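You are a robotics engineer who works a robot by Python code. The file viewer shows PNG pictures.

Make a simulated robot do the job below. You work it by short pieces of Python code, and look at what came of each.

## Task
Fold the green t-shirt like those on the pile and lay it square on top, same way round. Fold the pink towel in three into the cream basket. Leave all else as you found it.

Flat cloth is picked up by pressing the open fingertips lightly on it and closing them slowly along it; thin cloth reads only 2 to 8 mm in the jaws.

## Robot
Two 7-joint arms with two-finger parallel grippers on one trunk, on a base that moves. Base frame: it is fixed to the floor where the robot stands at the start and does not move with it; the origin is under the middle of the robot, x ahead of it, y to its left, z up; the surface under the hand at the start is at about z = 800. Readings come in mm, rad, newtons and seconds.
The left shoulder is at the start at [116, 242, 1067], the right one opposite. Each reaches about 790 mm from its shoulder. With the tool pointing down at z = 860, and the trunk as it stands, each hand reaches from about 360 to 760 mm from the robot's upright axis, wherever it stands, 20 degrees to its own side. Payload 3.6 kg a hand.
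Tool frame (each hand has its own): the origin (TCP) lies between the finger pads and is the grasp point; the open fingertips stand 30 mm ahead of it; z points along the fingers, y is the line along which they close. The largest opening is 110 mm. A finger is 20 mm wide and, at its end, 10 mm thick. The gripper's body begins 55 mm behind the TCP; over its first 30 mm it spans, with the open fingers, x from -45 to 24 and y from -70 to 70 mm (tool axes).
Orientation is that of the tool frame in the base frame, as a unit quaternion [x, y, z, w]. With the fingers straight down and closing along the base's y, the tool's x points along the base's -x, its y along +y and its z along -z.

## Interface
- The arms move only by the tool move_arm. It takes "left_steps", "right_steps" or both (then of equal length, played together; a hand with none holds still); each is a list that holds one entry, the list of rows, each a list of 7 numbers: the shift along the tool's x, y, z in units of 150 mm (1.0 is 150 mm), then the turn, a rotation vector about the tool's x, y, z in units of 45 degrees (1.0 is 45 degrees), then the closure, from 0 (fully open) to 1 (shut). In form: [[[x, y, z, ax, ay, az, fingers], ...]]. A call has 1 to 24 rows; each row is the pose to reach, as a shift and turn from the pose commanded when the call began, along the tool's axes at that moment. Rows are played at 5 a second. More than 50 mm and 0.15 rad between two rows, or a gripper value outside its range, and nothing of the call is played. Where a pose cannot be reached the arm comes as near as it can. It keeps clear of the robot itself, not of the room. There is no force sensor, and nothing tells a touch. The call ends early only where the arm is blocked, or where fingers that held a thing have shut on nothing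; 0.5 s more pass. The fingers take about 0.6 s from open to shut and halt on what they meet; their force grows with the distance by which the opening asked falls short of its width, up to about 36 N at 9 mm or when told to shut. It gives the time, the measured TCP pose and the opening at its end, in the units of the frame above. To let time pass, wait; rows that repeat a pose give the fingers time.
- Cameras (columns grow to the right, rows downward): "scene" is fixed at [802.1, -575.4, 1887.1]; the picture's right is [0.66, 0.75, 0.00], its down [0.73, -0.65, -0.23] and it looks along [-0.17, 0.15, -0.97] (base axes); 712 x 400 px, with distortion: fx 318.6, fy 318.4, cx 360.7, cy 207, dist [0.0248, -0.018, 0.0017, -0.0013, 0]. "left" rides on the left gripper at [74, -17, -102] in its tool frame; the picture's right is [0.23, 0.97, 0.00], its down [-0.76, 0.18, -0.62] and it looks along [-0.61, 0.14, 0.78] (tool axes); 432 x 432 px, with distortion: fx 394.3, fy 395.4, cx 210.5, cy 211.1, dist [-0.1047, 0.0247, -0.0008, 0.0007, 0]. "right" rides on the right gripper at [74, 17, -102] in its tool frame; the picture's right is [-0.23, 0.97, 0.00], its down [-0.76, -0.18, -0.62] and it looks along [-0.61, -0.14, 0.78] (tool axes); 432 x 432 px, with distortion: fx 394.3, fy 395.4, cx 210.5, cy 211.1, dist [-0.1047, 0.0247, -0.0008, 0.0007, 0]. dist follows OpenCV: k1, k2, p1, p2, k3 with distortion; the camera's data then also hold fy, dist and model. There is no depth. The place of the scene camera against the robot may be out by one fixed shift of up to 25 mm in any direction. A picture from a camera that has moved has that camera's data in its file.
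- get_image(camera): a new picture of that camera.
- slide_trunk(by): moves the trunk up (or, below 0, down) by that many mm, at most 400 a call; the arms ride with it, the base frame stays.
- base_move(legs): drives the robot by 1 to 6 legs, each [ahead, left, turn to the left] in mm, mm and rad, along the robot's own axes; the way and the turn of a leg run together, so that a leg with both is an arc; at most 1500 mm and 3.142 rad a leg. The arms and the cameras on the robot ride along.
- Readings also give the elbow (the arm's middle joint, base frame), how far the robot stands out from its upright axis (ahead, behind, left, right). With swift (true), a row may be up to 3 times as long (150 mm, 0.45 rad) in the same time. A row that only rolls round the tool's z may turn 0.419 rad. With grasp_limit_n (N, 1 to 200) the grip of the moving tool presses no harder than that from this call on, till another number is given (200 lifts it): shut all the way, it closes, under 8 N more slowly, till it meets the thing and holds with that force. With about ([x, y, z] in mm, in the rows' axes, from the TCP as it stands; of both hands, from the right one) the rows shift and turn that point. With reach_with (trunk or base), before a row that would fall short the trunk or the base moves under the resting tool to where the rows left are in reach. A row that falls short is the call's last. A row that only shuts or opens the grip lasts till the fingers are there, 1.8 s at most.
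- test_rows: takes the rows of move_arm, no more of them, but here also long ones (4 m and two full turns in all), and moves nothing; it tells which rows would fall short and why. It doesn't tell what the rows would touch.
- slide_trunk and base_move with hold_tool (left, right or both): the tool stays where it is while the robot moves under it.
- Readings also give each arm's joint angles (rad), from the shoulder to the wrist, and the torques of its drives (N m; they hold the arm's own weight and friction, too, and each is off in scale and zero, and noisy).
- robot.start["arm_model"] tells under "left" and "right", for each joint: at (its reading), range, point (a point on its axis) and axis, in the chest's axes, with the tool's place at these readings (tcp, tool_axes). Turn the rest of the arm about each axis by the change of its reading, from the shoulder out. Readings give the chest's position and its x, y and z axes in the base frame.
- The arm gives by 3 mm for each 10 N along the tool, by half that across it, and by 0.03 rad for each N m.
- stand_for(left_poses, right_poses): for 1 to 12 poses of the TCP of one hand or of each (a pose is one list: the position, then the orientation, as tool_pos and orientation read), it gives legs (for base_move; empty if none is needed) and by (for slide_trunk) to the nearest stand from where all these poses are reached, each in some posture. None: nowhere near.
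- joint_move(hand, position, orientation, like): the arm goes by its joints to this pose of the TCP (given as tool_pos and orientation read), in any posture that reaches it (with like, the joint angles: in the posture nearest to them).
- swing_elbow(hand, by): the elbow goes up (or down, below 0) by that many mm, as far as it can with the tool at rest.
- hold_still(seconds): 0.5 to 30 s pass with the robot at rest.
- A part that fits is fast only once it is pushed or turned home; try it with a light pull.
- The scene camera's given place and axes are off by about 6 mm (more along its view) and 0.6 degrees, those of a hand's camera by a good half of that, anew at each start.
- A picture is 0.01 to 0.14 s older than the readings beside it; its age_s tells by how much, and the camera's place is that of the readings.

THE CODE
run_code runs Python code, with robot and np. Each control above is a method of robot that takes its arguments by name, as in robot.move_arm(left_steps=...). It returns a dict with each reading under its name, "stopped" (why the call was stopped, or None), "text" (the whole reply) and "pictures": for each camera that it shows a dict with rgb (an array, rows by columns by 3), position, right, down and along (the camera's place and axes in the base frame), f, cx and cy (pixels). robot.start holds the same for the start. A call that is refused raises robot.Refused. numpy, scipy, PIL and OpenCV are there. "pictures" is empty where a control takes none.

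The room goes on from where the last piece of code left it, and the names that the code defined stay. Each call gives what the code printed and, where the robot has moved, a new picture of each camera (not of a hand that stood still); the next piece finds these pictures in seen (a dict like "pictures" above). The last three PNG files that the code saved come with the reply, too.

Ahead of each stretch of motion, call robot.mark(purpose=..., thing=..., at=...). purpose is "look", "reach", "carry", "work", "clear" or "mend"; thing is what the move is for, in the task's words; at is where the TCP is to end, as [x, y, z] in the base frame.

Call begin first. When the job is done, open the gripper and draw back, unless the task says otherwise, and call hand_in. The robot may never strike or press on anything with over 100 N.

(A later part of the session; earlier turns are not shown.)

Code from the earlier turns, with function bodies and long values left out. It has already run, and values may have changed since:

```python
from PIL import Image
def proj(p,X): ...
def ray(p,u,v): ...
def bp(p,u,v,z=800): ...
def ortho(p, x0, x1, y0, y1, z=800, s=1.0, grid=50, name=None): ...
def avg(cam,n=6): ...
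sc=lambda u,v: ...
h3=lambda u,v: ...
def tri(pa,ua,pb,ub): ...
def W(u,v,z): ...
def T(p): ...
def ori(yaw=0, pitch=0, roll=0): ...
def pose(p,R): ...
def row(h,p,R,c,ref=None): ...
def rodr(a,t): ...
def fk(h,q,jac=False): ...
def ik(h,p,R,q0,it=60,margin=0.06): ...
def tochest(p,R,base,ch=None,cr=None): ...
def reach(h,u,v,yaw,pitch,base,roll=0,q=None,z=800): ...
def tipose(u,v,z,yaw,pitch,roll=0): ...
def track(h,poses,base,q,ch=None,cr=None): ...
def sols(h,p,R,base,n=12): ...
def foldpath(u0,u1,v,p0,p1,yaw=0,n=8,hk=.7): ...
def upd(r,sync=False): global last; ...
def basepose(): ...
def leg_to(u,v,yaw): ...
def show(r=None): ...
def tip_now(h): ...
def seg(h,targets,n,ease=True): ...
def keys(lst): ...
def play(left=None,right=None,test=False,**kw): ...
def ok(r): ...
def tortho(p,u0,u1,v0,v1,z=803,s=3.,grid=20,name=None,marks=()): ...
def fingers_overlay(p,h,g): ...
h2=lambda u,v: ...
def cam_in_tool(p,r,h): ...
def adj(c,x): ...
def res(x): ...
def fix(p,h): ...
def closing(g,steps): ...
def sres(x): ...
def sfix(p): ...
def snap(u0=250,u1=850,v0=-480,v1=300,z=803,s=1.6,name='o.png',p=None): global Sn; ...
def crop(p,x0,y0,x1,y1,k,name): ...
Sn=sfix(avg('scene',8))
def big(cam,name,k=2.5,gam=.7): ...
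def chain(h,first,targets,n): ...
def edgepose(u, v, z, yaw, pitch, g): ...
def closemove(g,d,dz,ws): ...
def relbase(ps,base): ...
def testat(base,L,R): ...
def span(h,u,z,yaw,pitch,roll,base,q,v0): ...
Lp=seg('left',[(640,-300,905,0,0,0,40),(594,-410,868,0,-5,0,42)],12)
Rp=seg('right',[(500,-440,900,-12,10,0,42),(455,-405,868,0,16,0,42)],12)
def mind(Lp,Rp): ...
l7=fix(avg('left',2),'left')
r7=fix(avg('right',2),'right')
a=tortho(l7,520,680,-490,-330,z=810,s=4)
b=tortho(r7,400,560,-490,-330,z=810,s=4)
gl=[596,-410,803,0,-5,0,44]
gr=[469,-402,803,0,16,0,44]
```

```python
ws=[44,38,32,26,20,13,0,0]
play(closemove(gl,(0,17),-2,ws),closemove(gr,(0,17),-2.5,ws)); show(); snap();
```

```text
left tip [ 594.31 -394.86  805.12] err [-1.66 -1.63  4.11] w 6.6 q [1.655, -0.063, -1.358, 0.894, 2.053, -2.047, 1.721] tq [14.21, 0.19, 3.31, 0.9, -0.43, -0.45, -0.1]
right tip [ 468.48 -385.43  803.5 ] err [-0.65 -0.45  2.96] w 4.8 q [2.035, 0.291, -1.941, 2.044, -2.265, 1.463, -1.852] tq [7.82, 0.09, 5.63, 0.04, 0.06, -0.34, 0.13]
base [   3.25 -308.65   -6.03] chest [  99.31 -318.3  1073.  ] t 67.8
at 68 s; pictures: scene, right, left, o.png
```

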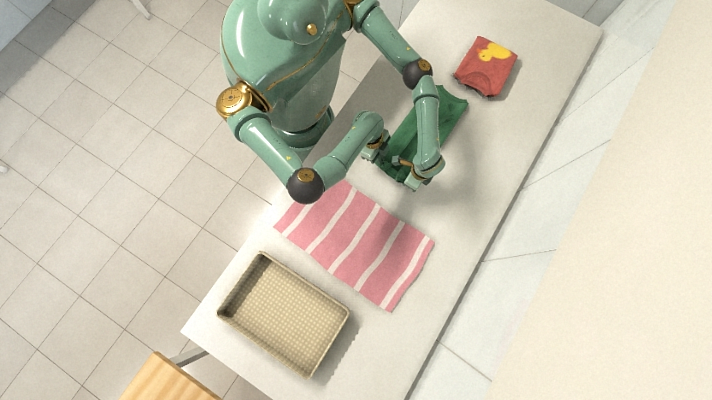

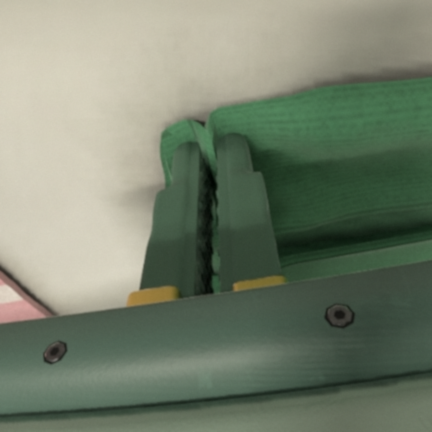

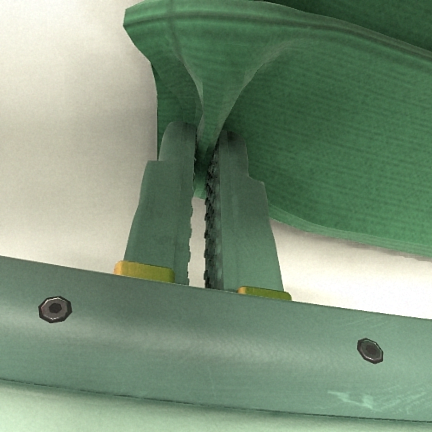

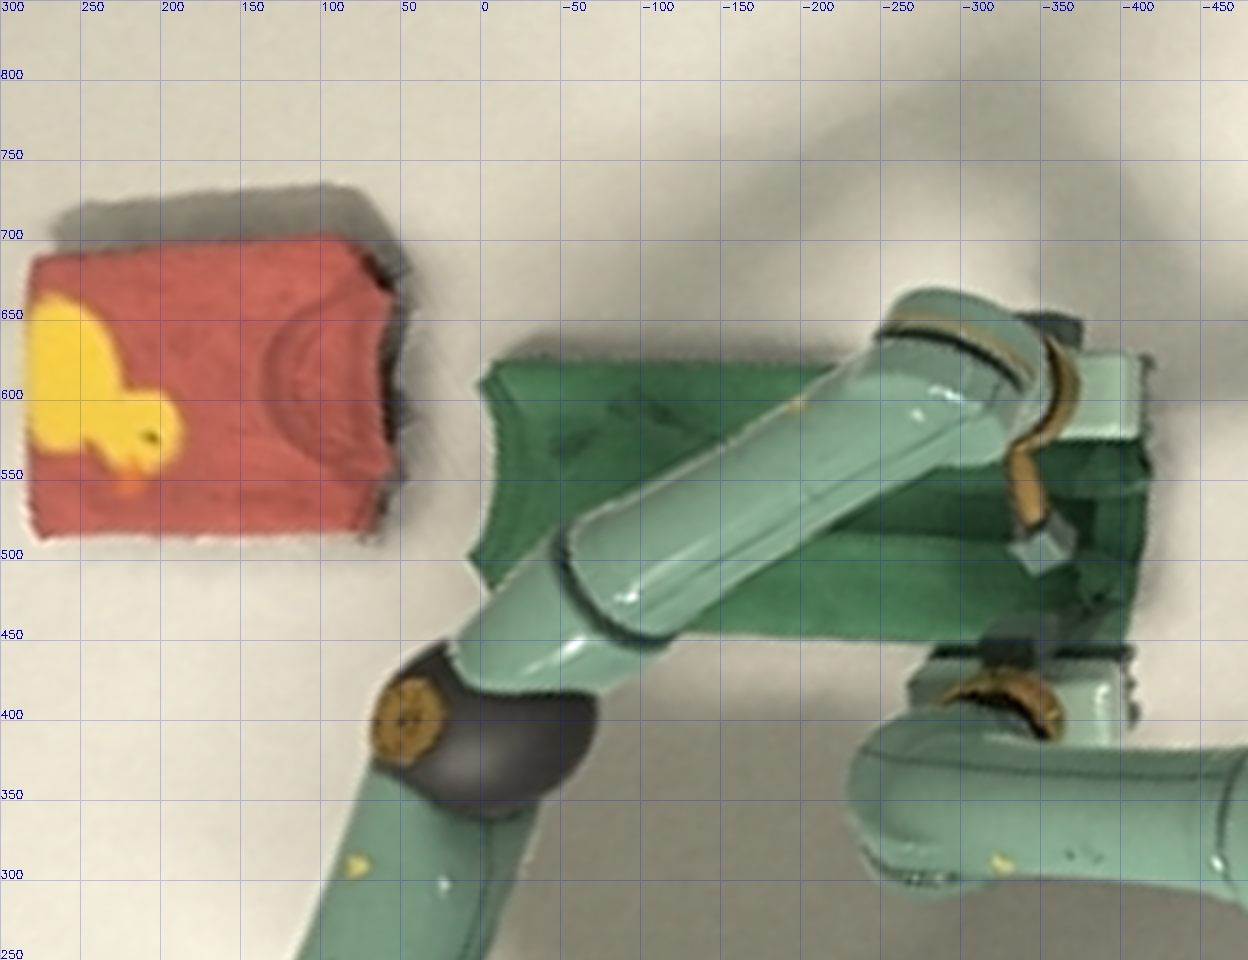

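```python
robot.mark(purpose='work',thing='green t-shirt (fold in half)',at=list(W(603,-55,865)))
Lp=seg('left',[(596,-378,860,0,-5,0,0),(598,-320,930,0,-5,0,0)],8)
Rp=seg('right',[(469,-371,860,0,16,0,0),(470,-316,930,0,16,0,0)],8)
r=play(Lp,Rp,test=True)
if 'every row' in r['text']:
    play(Lp,Rp); show(); snap(); crop(Sn,350,60,490,215,7,'s.png')
```

```text
TEST every row is in reach
left tip [ 597.9  -320.04  930.02] err [-0.04  0.06  0.01] w 6.3 q [1.895, 0.18, -1.374, 1.148, 2.452, -2.293, 1.927] tq [19.14, 0.86, 6.71, 1.04, 0.05, -0.04, -0.05]
right tip [ 470.   -316.06  930.48] err [-0.07 -0.09  0.46] w 4.5 q [2.241, 0.124, -1.712, 1.864, -1.997, 1.658, -2.019] tq [10.58, 1.23, 8.06, -2.29, -0.02, 0.09, -0.01]
base [   3.15 -308.62   -6.03] chest [ 100.35 -318.29 1073.4 ] t 69.8
at 71 s; pictures: scene, right, left, o.png, s.png
```

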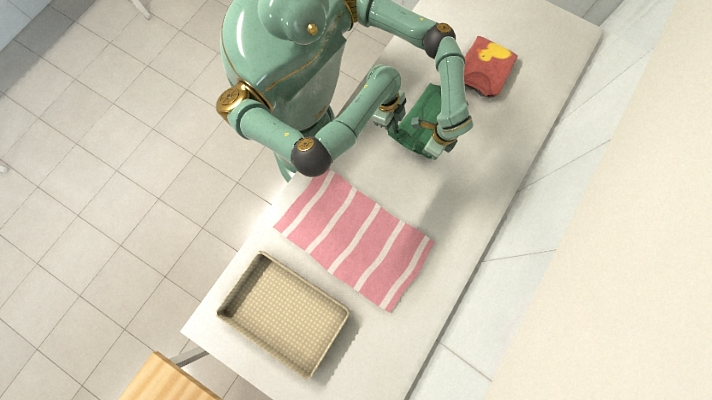

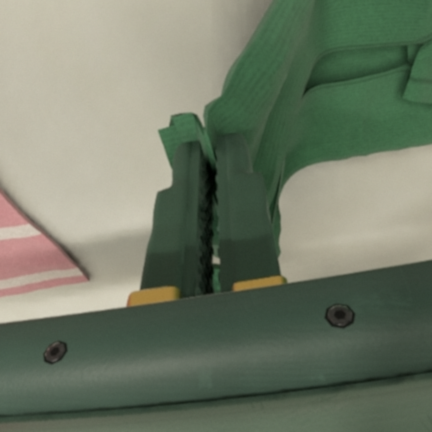

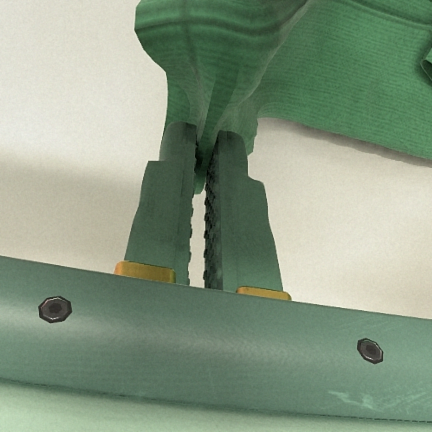

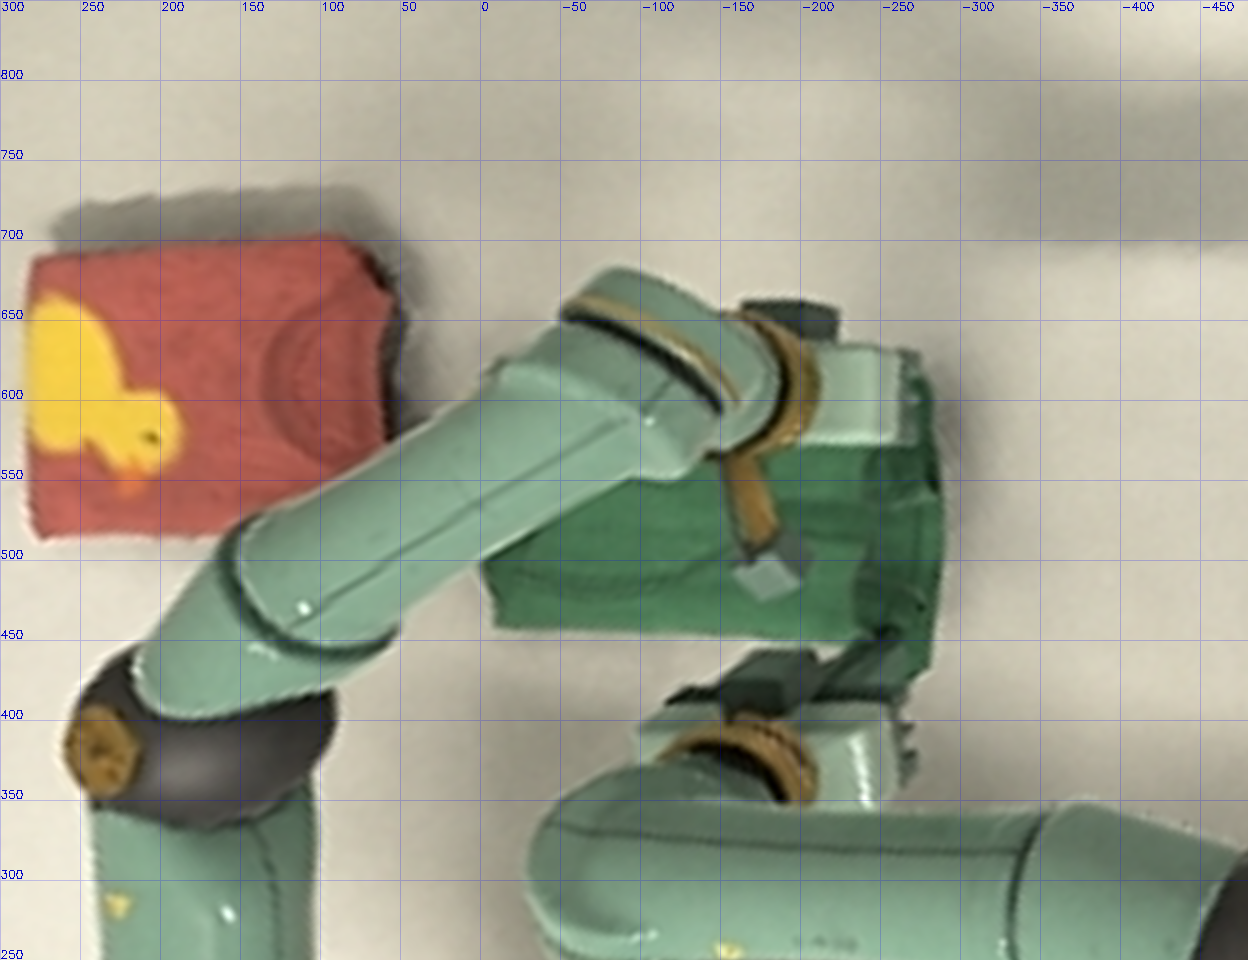

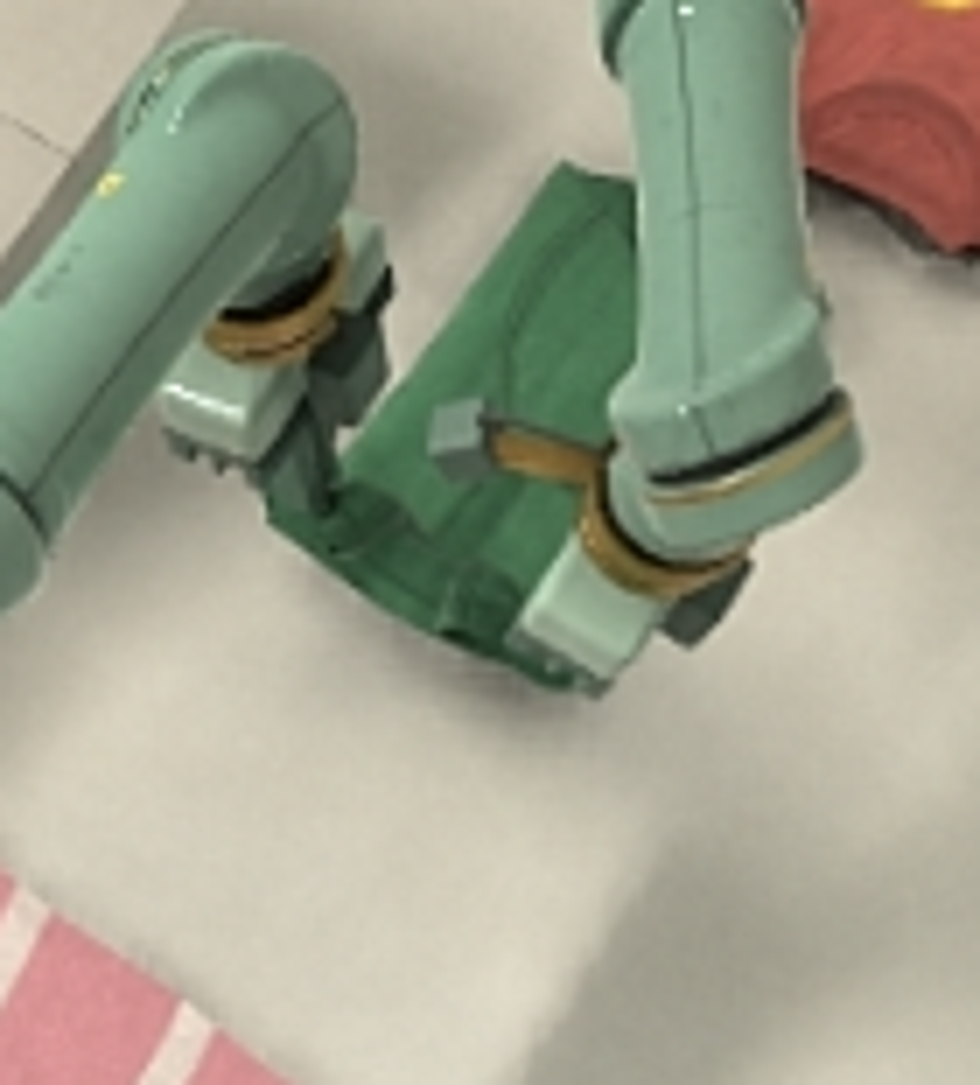

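```python
upd(robot.base_move(legs=[leg_to(8,-148,-6.03)]),True); show(); snap(); crop(Sn,350,40,510,200,7,'s.png')
```

```text
left tip [ 601.07 -160.95  929.92] err [0. 0. 0.] w 6.3 q [1.895, 0.18, -1.375, 1.15, 2.452, -2.293, 1.929] tq [18.75, 0.48, 6.98, 0.87, -0.02, 0.07, -0.08]
right tip [ 473.99 -157.13  929.17] err [0. 0. 0.] w 4.5 q [2.239, 0.124, -1.712, 1.864, -1.997, 1.656, -2.018] tq [10.34, 1.5, 7.72, -2.33, -0.14, 0.07, 0.0]
base [   7.49 -155.28   -5.86] chest [ 104.3  -160.15 1073.6 ] t 76.3
at 76 s; pictures: scene, right, left, o.png, s.png
```

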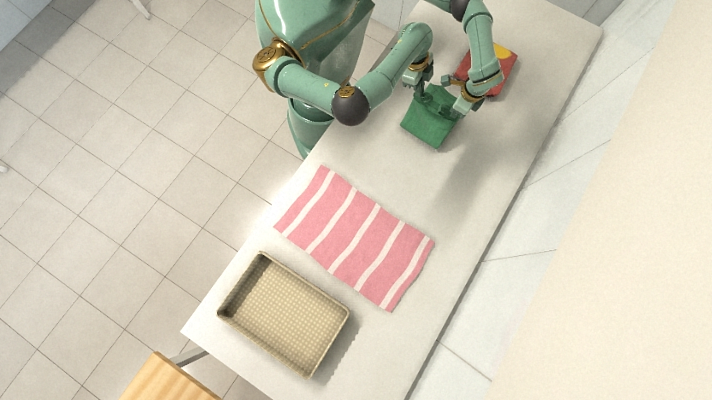

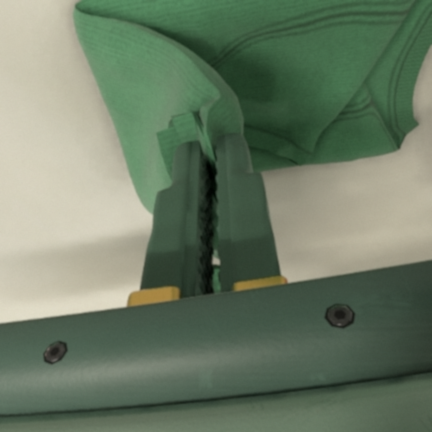

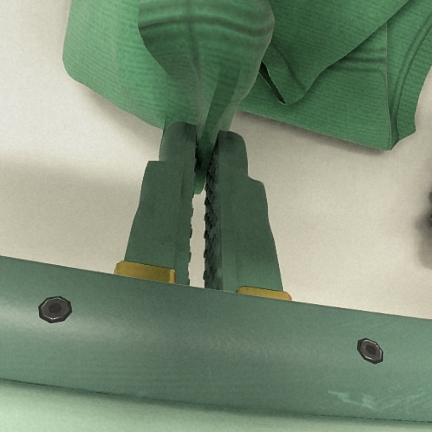

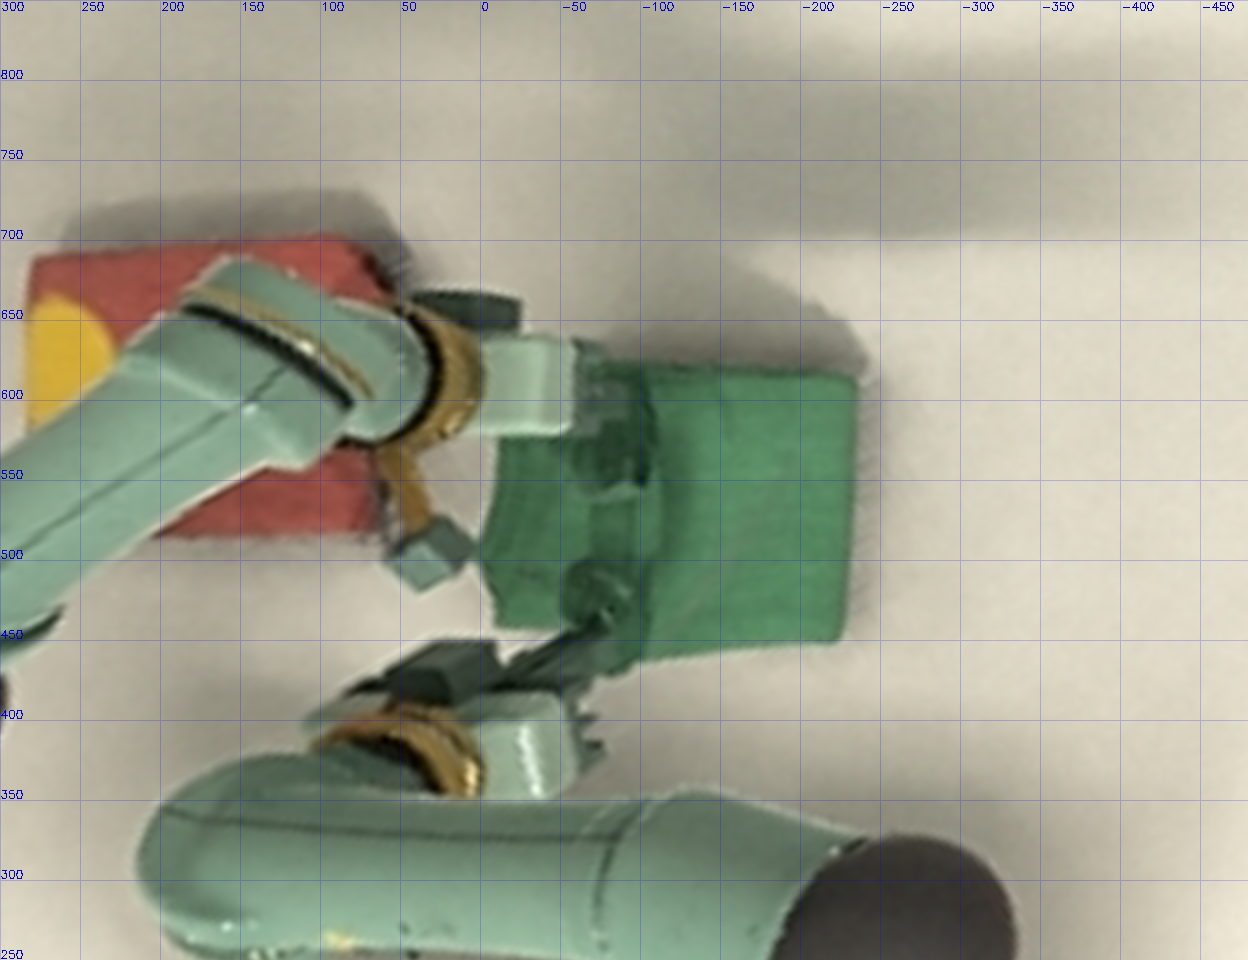

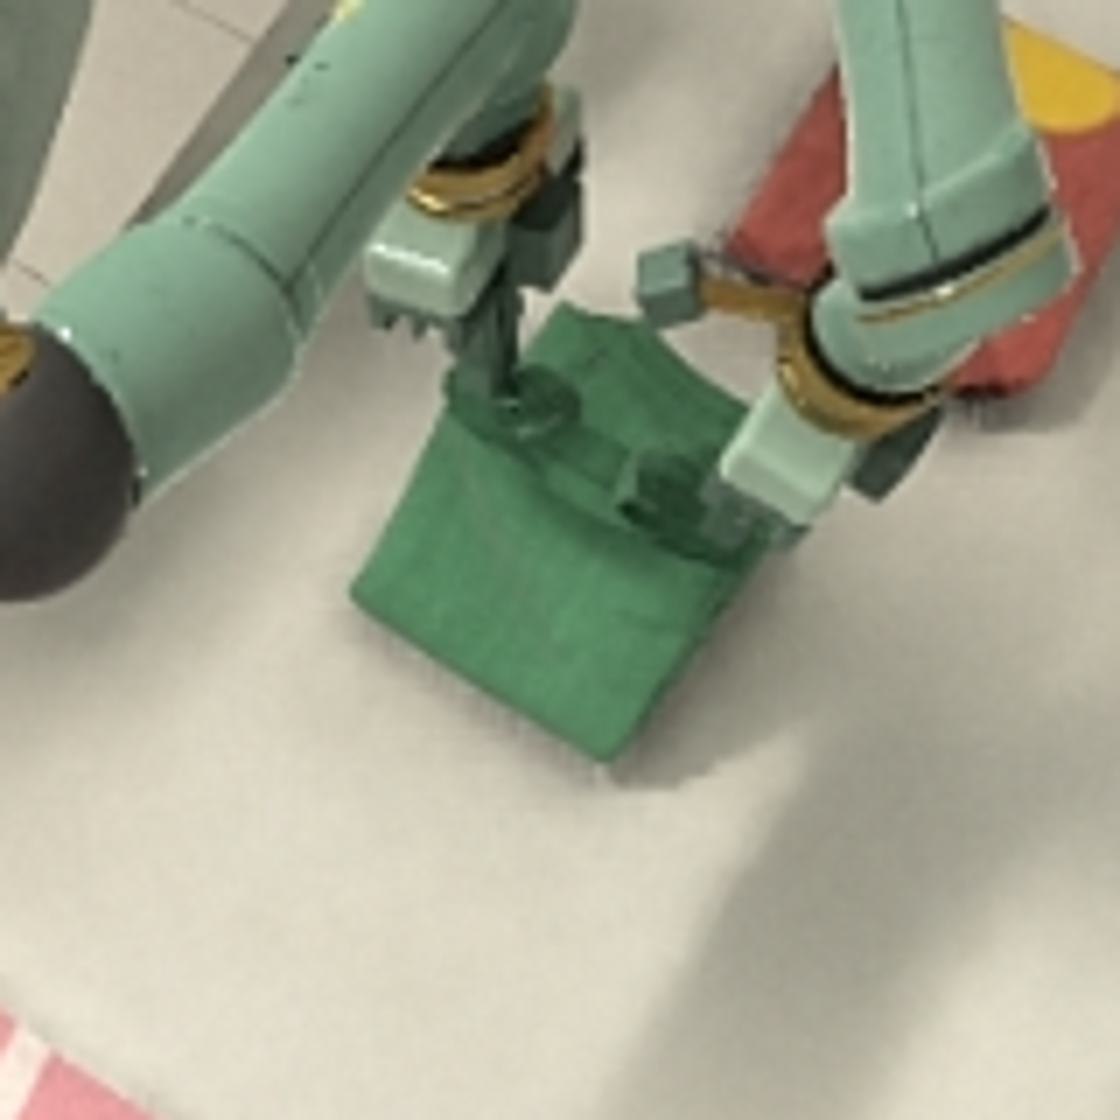

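```python
for ro in (-10,-5,0):
    Lp=seg('left',[(604,-125,895,-1,-5,ro*.4,0),(608,-78,842,-3,-5,ro,0)],8)
    Rp=seg('right',[(477,-120,895,-1,16,ro*.4,0),(481,-71,842,-3,16,ro,0)],8)
    r=play(Lp,Rp,test=True)
    if 'every row' in r['text']:
        print(ro);play(Lp,Rp); show(); snap(); crop(Sn,350,40,510,200,7,'s.png');break
```

```text
TEST every row is in reach
-10
left tip [607.66 -78.36 842.37] err [-0.3  -0.4   0.37] w 6.3 q [1.597, 0.497, -1.211, 1.408, 2.197, -2.079, 1.639] tq [17.78, 0.24, 7.33, 2.14, -0.03, 0.04, -0.05]
right tip [480.9  -71.39 842.24] err [-0.26 -0.42  0.2 ] w 4.5 q [2.122, -0.333, -1.887, 1.417, -2.025, 1.702, -1.967] tq [10.07, 2.27, 7.25, -1.79, -0.11, 0.09, 0.05]
base [   7.52 -155.18   -5.86] chest [ 104.19 -160.54 1073.6 ] t 78.4
at 78 s; pictures: scene, right, left, o.png, s.png
```

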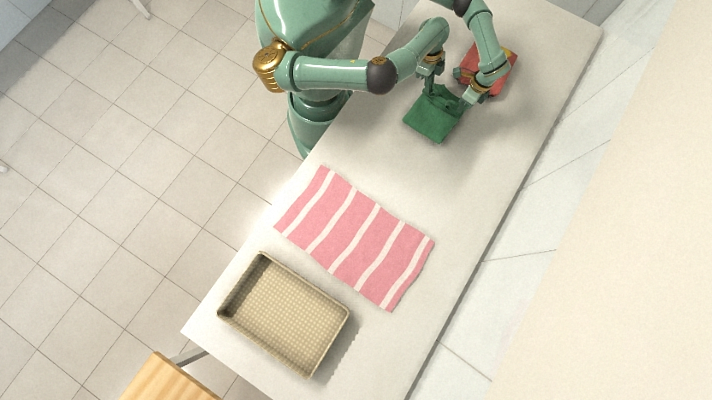

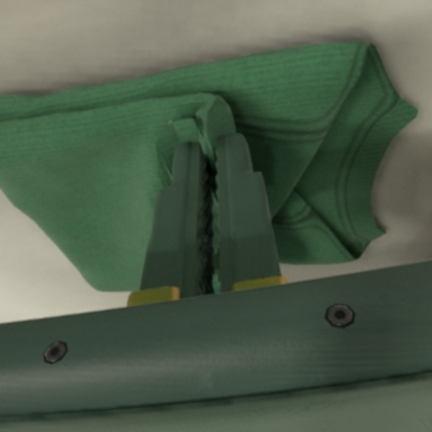

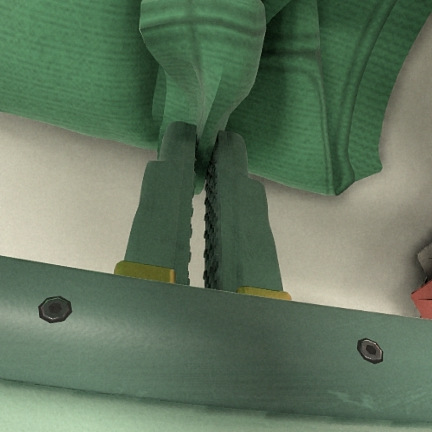

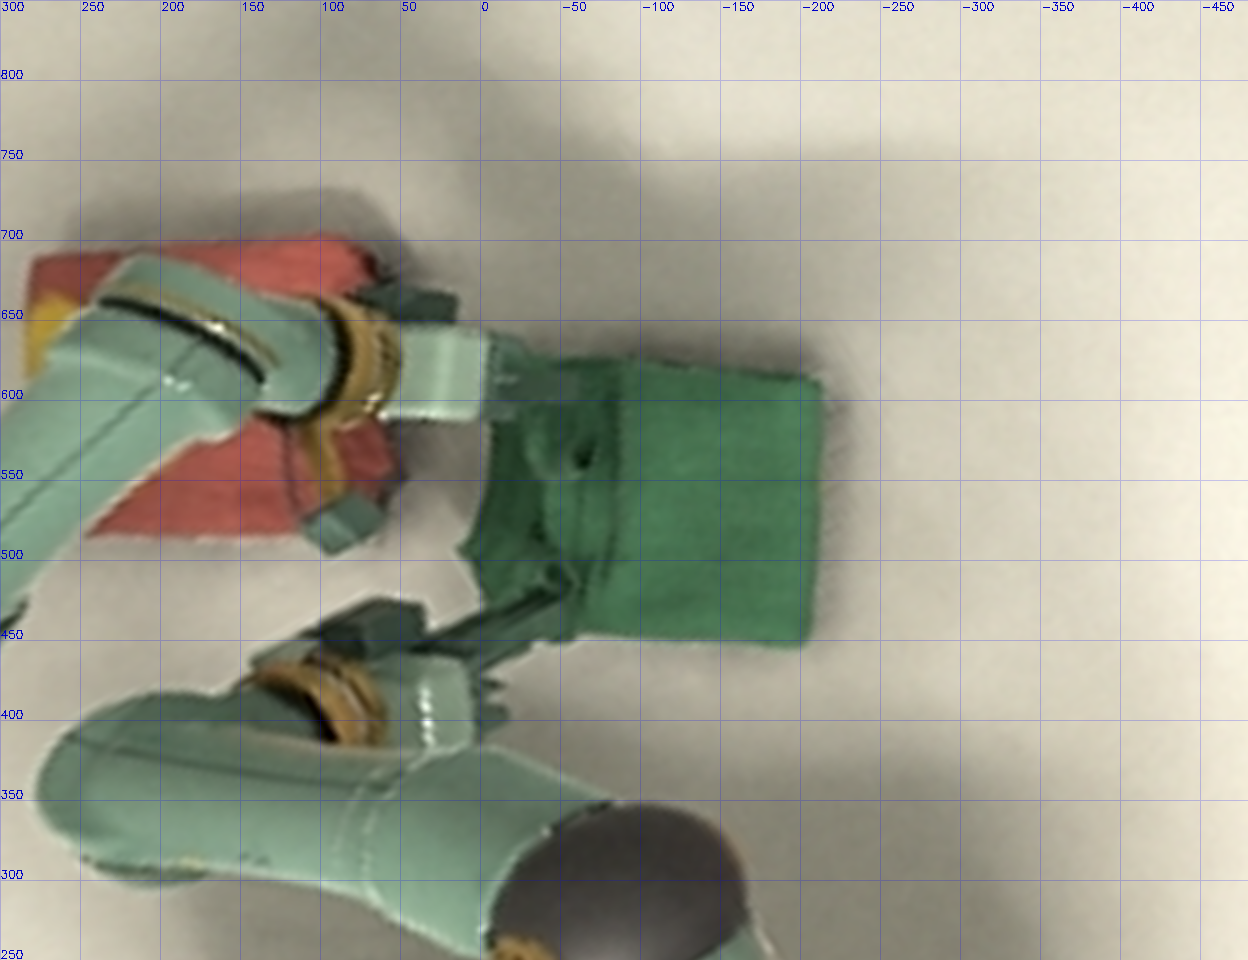

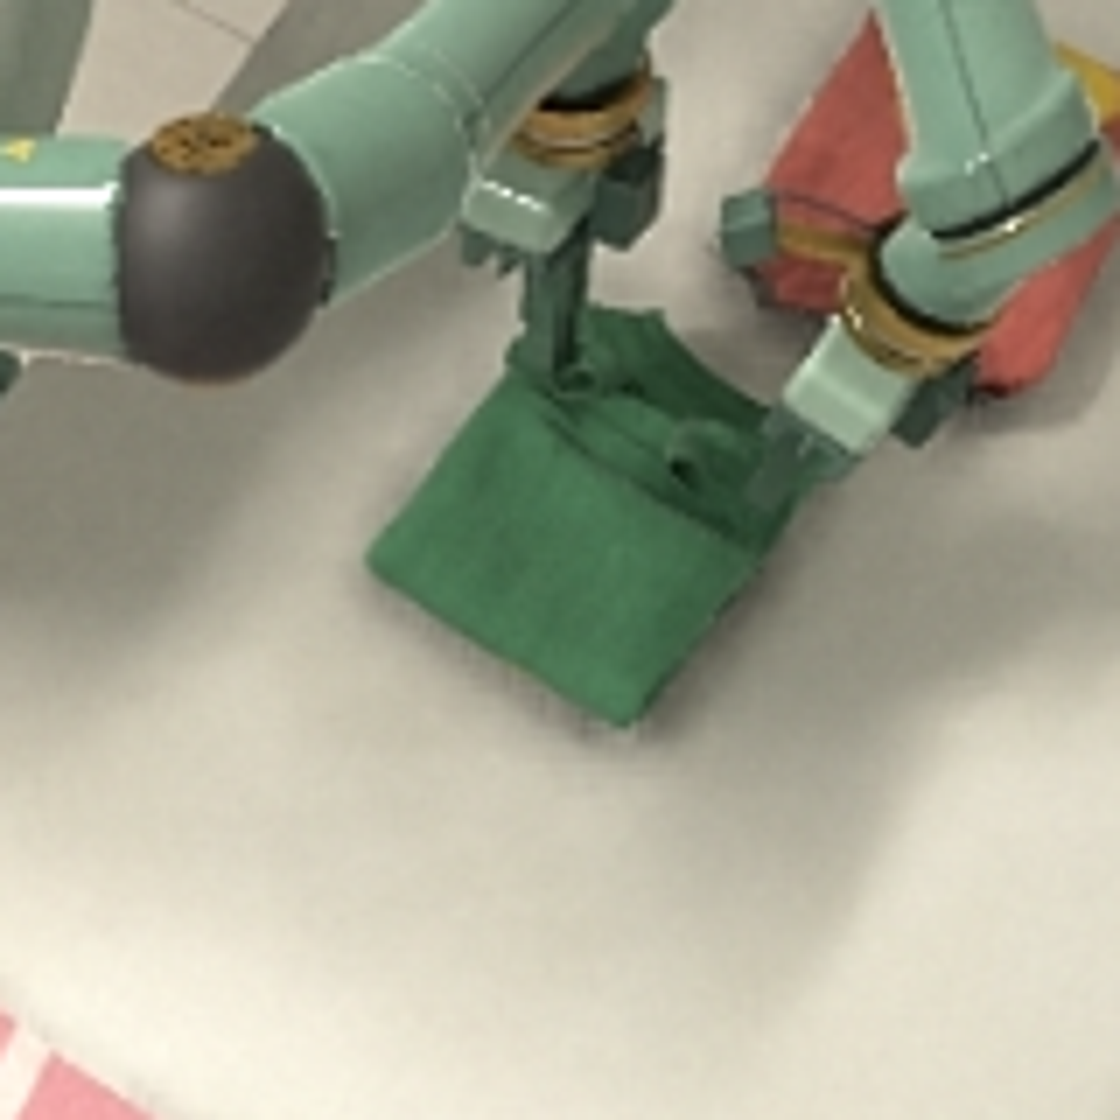

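```python
robot.mark(purpose='clear',thing='green t-shirt (hem)',at=list(W(605,-20,910)))
Lp=keys([(608,-74,837,-3,-5,-9,0),(608,-72,835,-3,-5,-7,20),(608,-69,834,-3,-5,-4,42)])
Rp=keys([(481,-67,837,-3,16,-9,0),(481,-65,835,-3,16,-7,20),(481,-62,834,-3,16,-4,42)])
Lp=chain('left',Lp,[(609,-35,835,-3,-5,3,36),(610,-5,842,-3,-5,8,26),(606,-8,885,-3,-5,4,40)],10)
Rp=chain('right',Rp,[(482,-28,835,-3,16,3,36),(483,2,842,-3,16,8,26),(476,-4,885,-3,16,8,40)],10)
r=play(Lp,Rp,test=True)
if 'every row' in r['text']:
    play(Lp,Rp); show(); snap(); crop(Sn,370,30,520,180,7,'s.png')
```

```text
TEST every row is in reach
left tip [606.62  -7.7  885.19] err [0.52 0.17 0.19] w 40.8 q [1.798, 0.574, -1.388, 1.45, 2.393, -2.321, 1.773] tq [17.01, -0.25, 7.47, 0.75, -0.03, 0.01, -0.09]
right tip [476.1   -4.8  885.53] err [ 0.16 -0.82  0.54] w 40.8 q [2.082, -0.281, -1.698, 1.452, -2.065, 1.545, -1.897] tq [10.12, 1.95, 8.21, -1.6, -0.29, -0.19, 0.04]
base [   7.52 -155.18   -5.86] chest [ 104.24 -160.34 1073.5 ] t 81.6
at 82 s; pictures: scene, right, left, o.png, s.png
```

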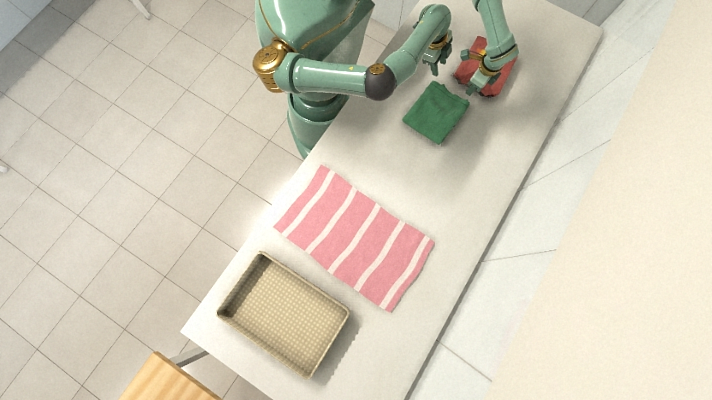

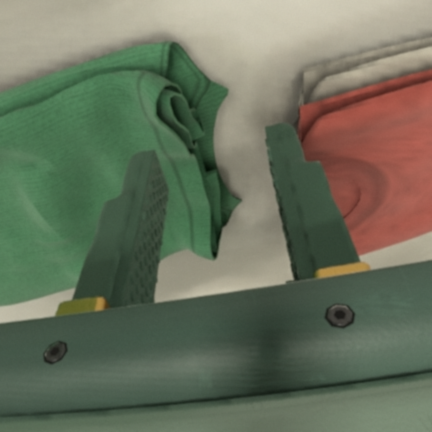

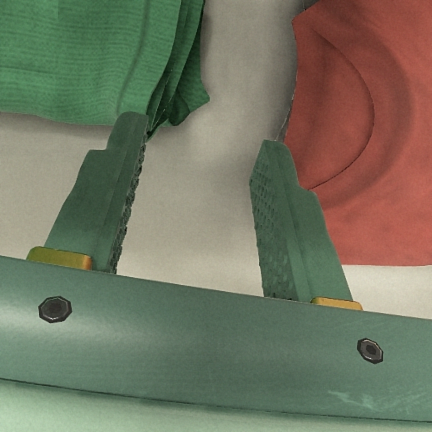

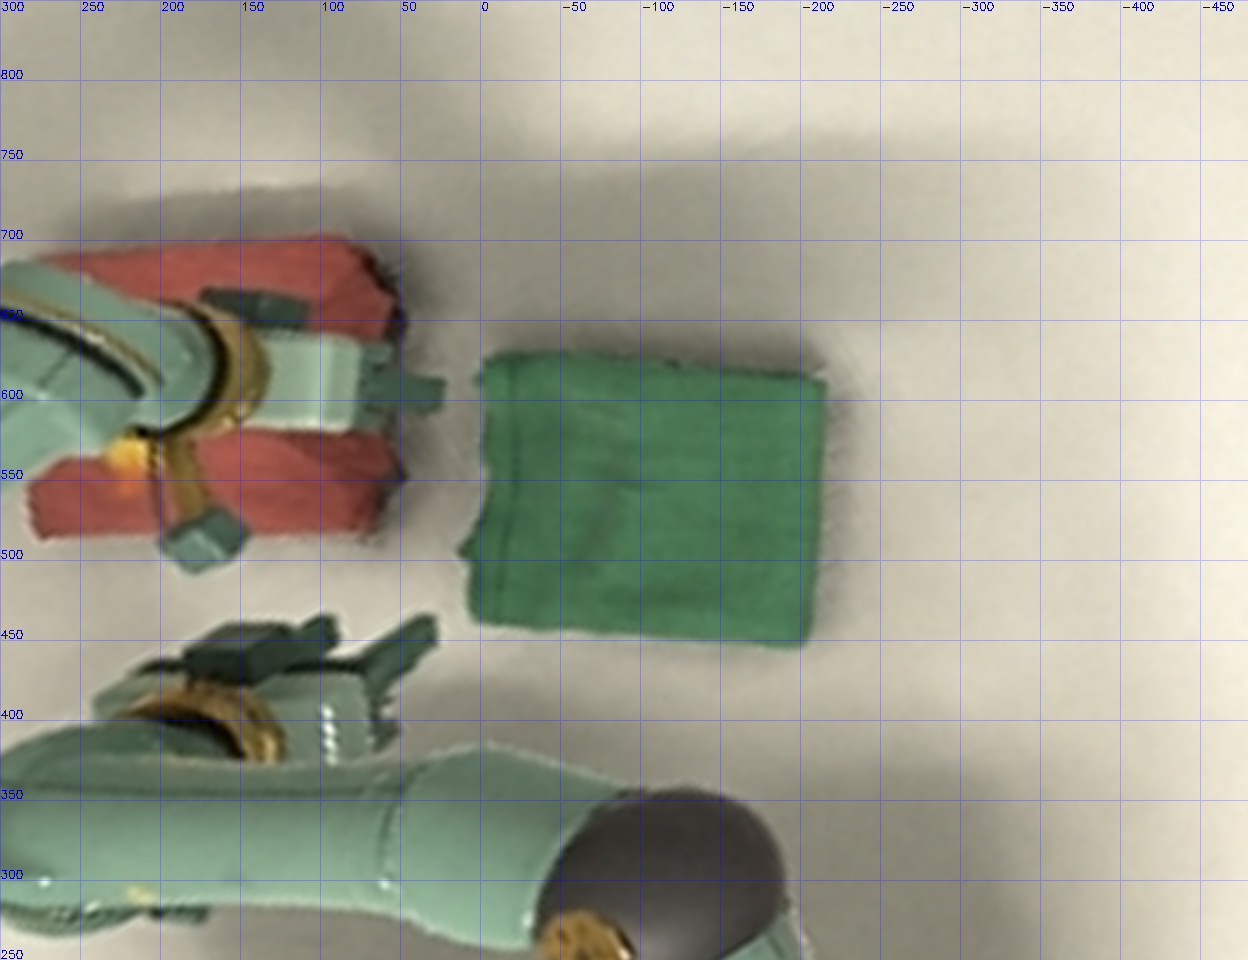

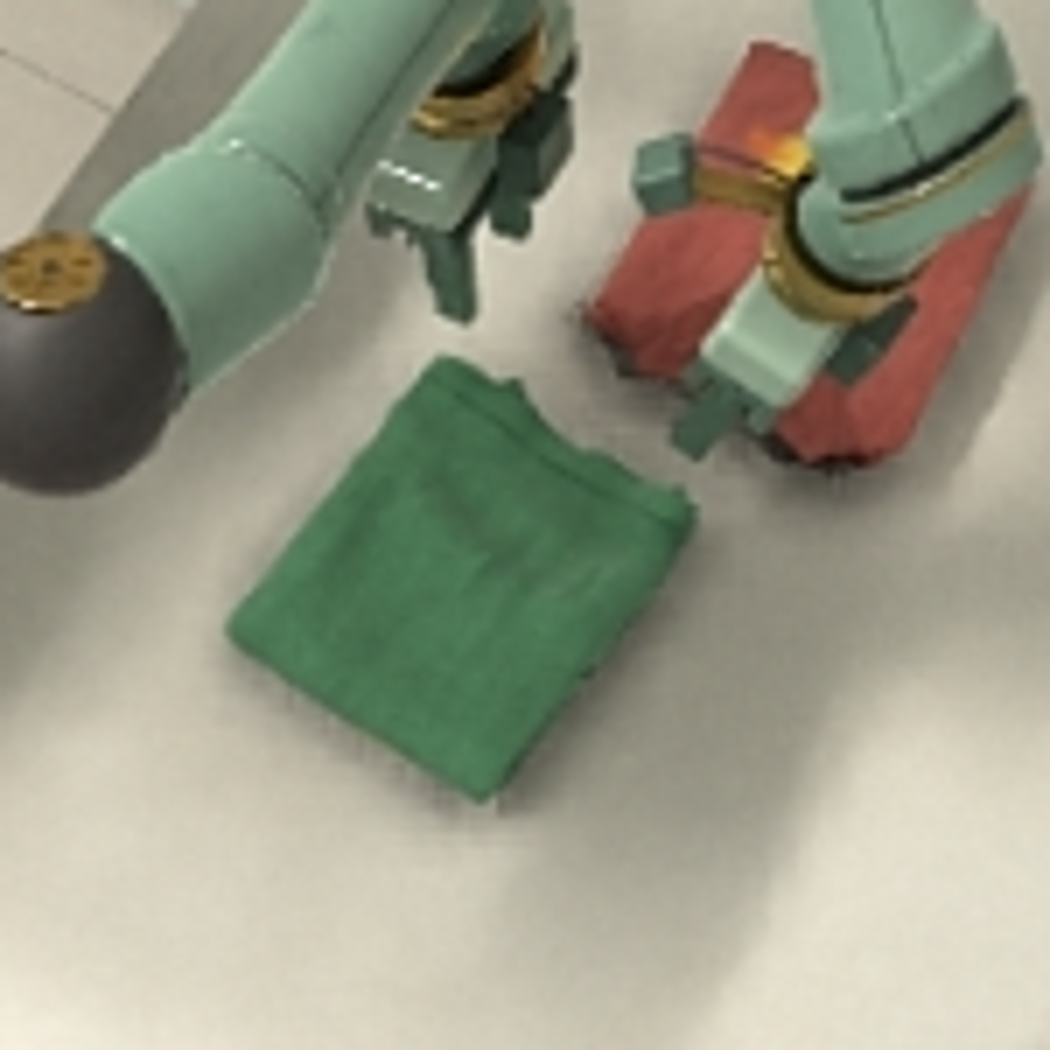

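```python
l8=big('left','l.png',3,.8);r8=big('right','r.png',3,.8)
a=tortho(l8,520,720,-110,130,z=803,s=3);b=tortho(r8,430,630,-110,130,z=803,s=3)
a2=tortho(l8,520,720,-110,130,z=833,s=3);b2=tortho(r8,430,630,-110,130,z=833,s=3)
Image.fromarray(np.vstack([np.hstack([a,b]),np.hstack([a2,b2])])).save('h.png')
```

```text
at 82 s; pictures: l.png, r.png, h.png
```

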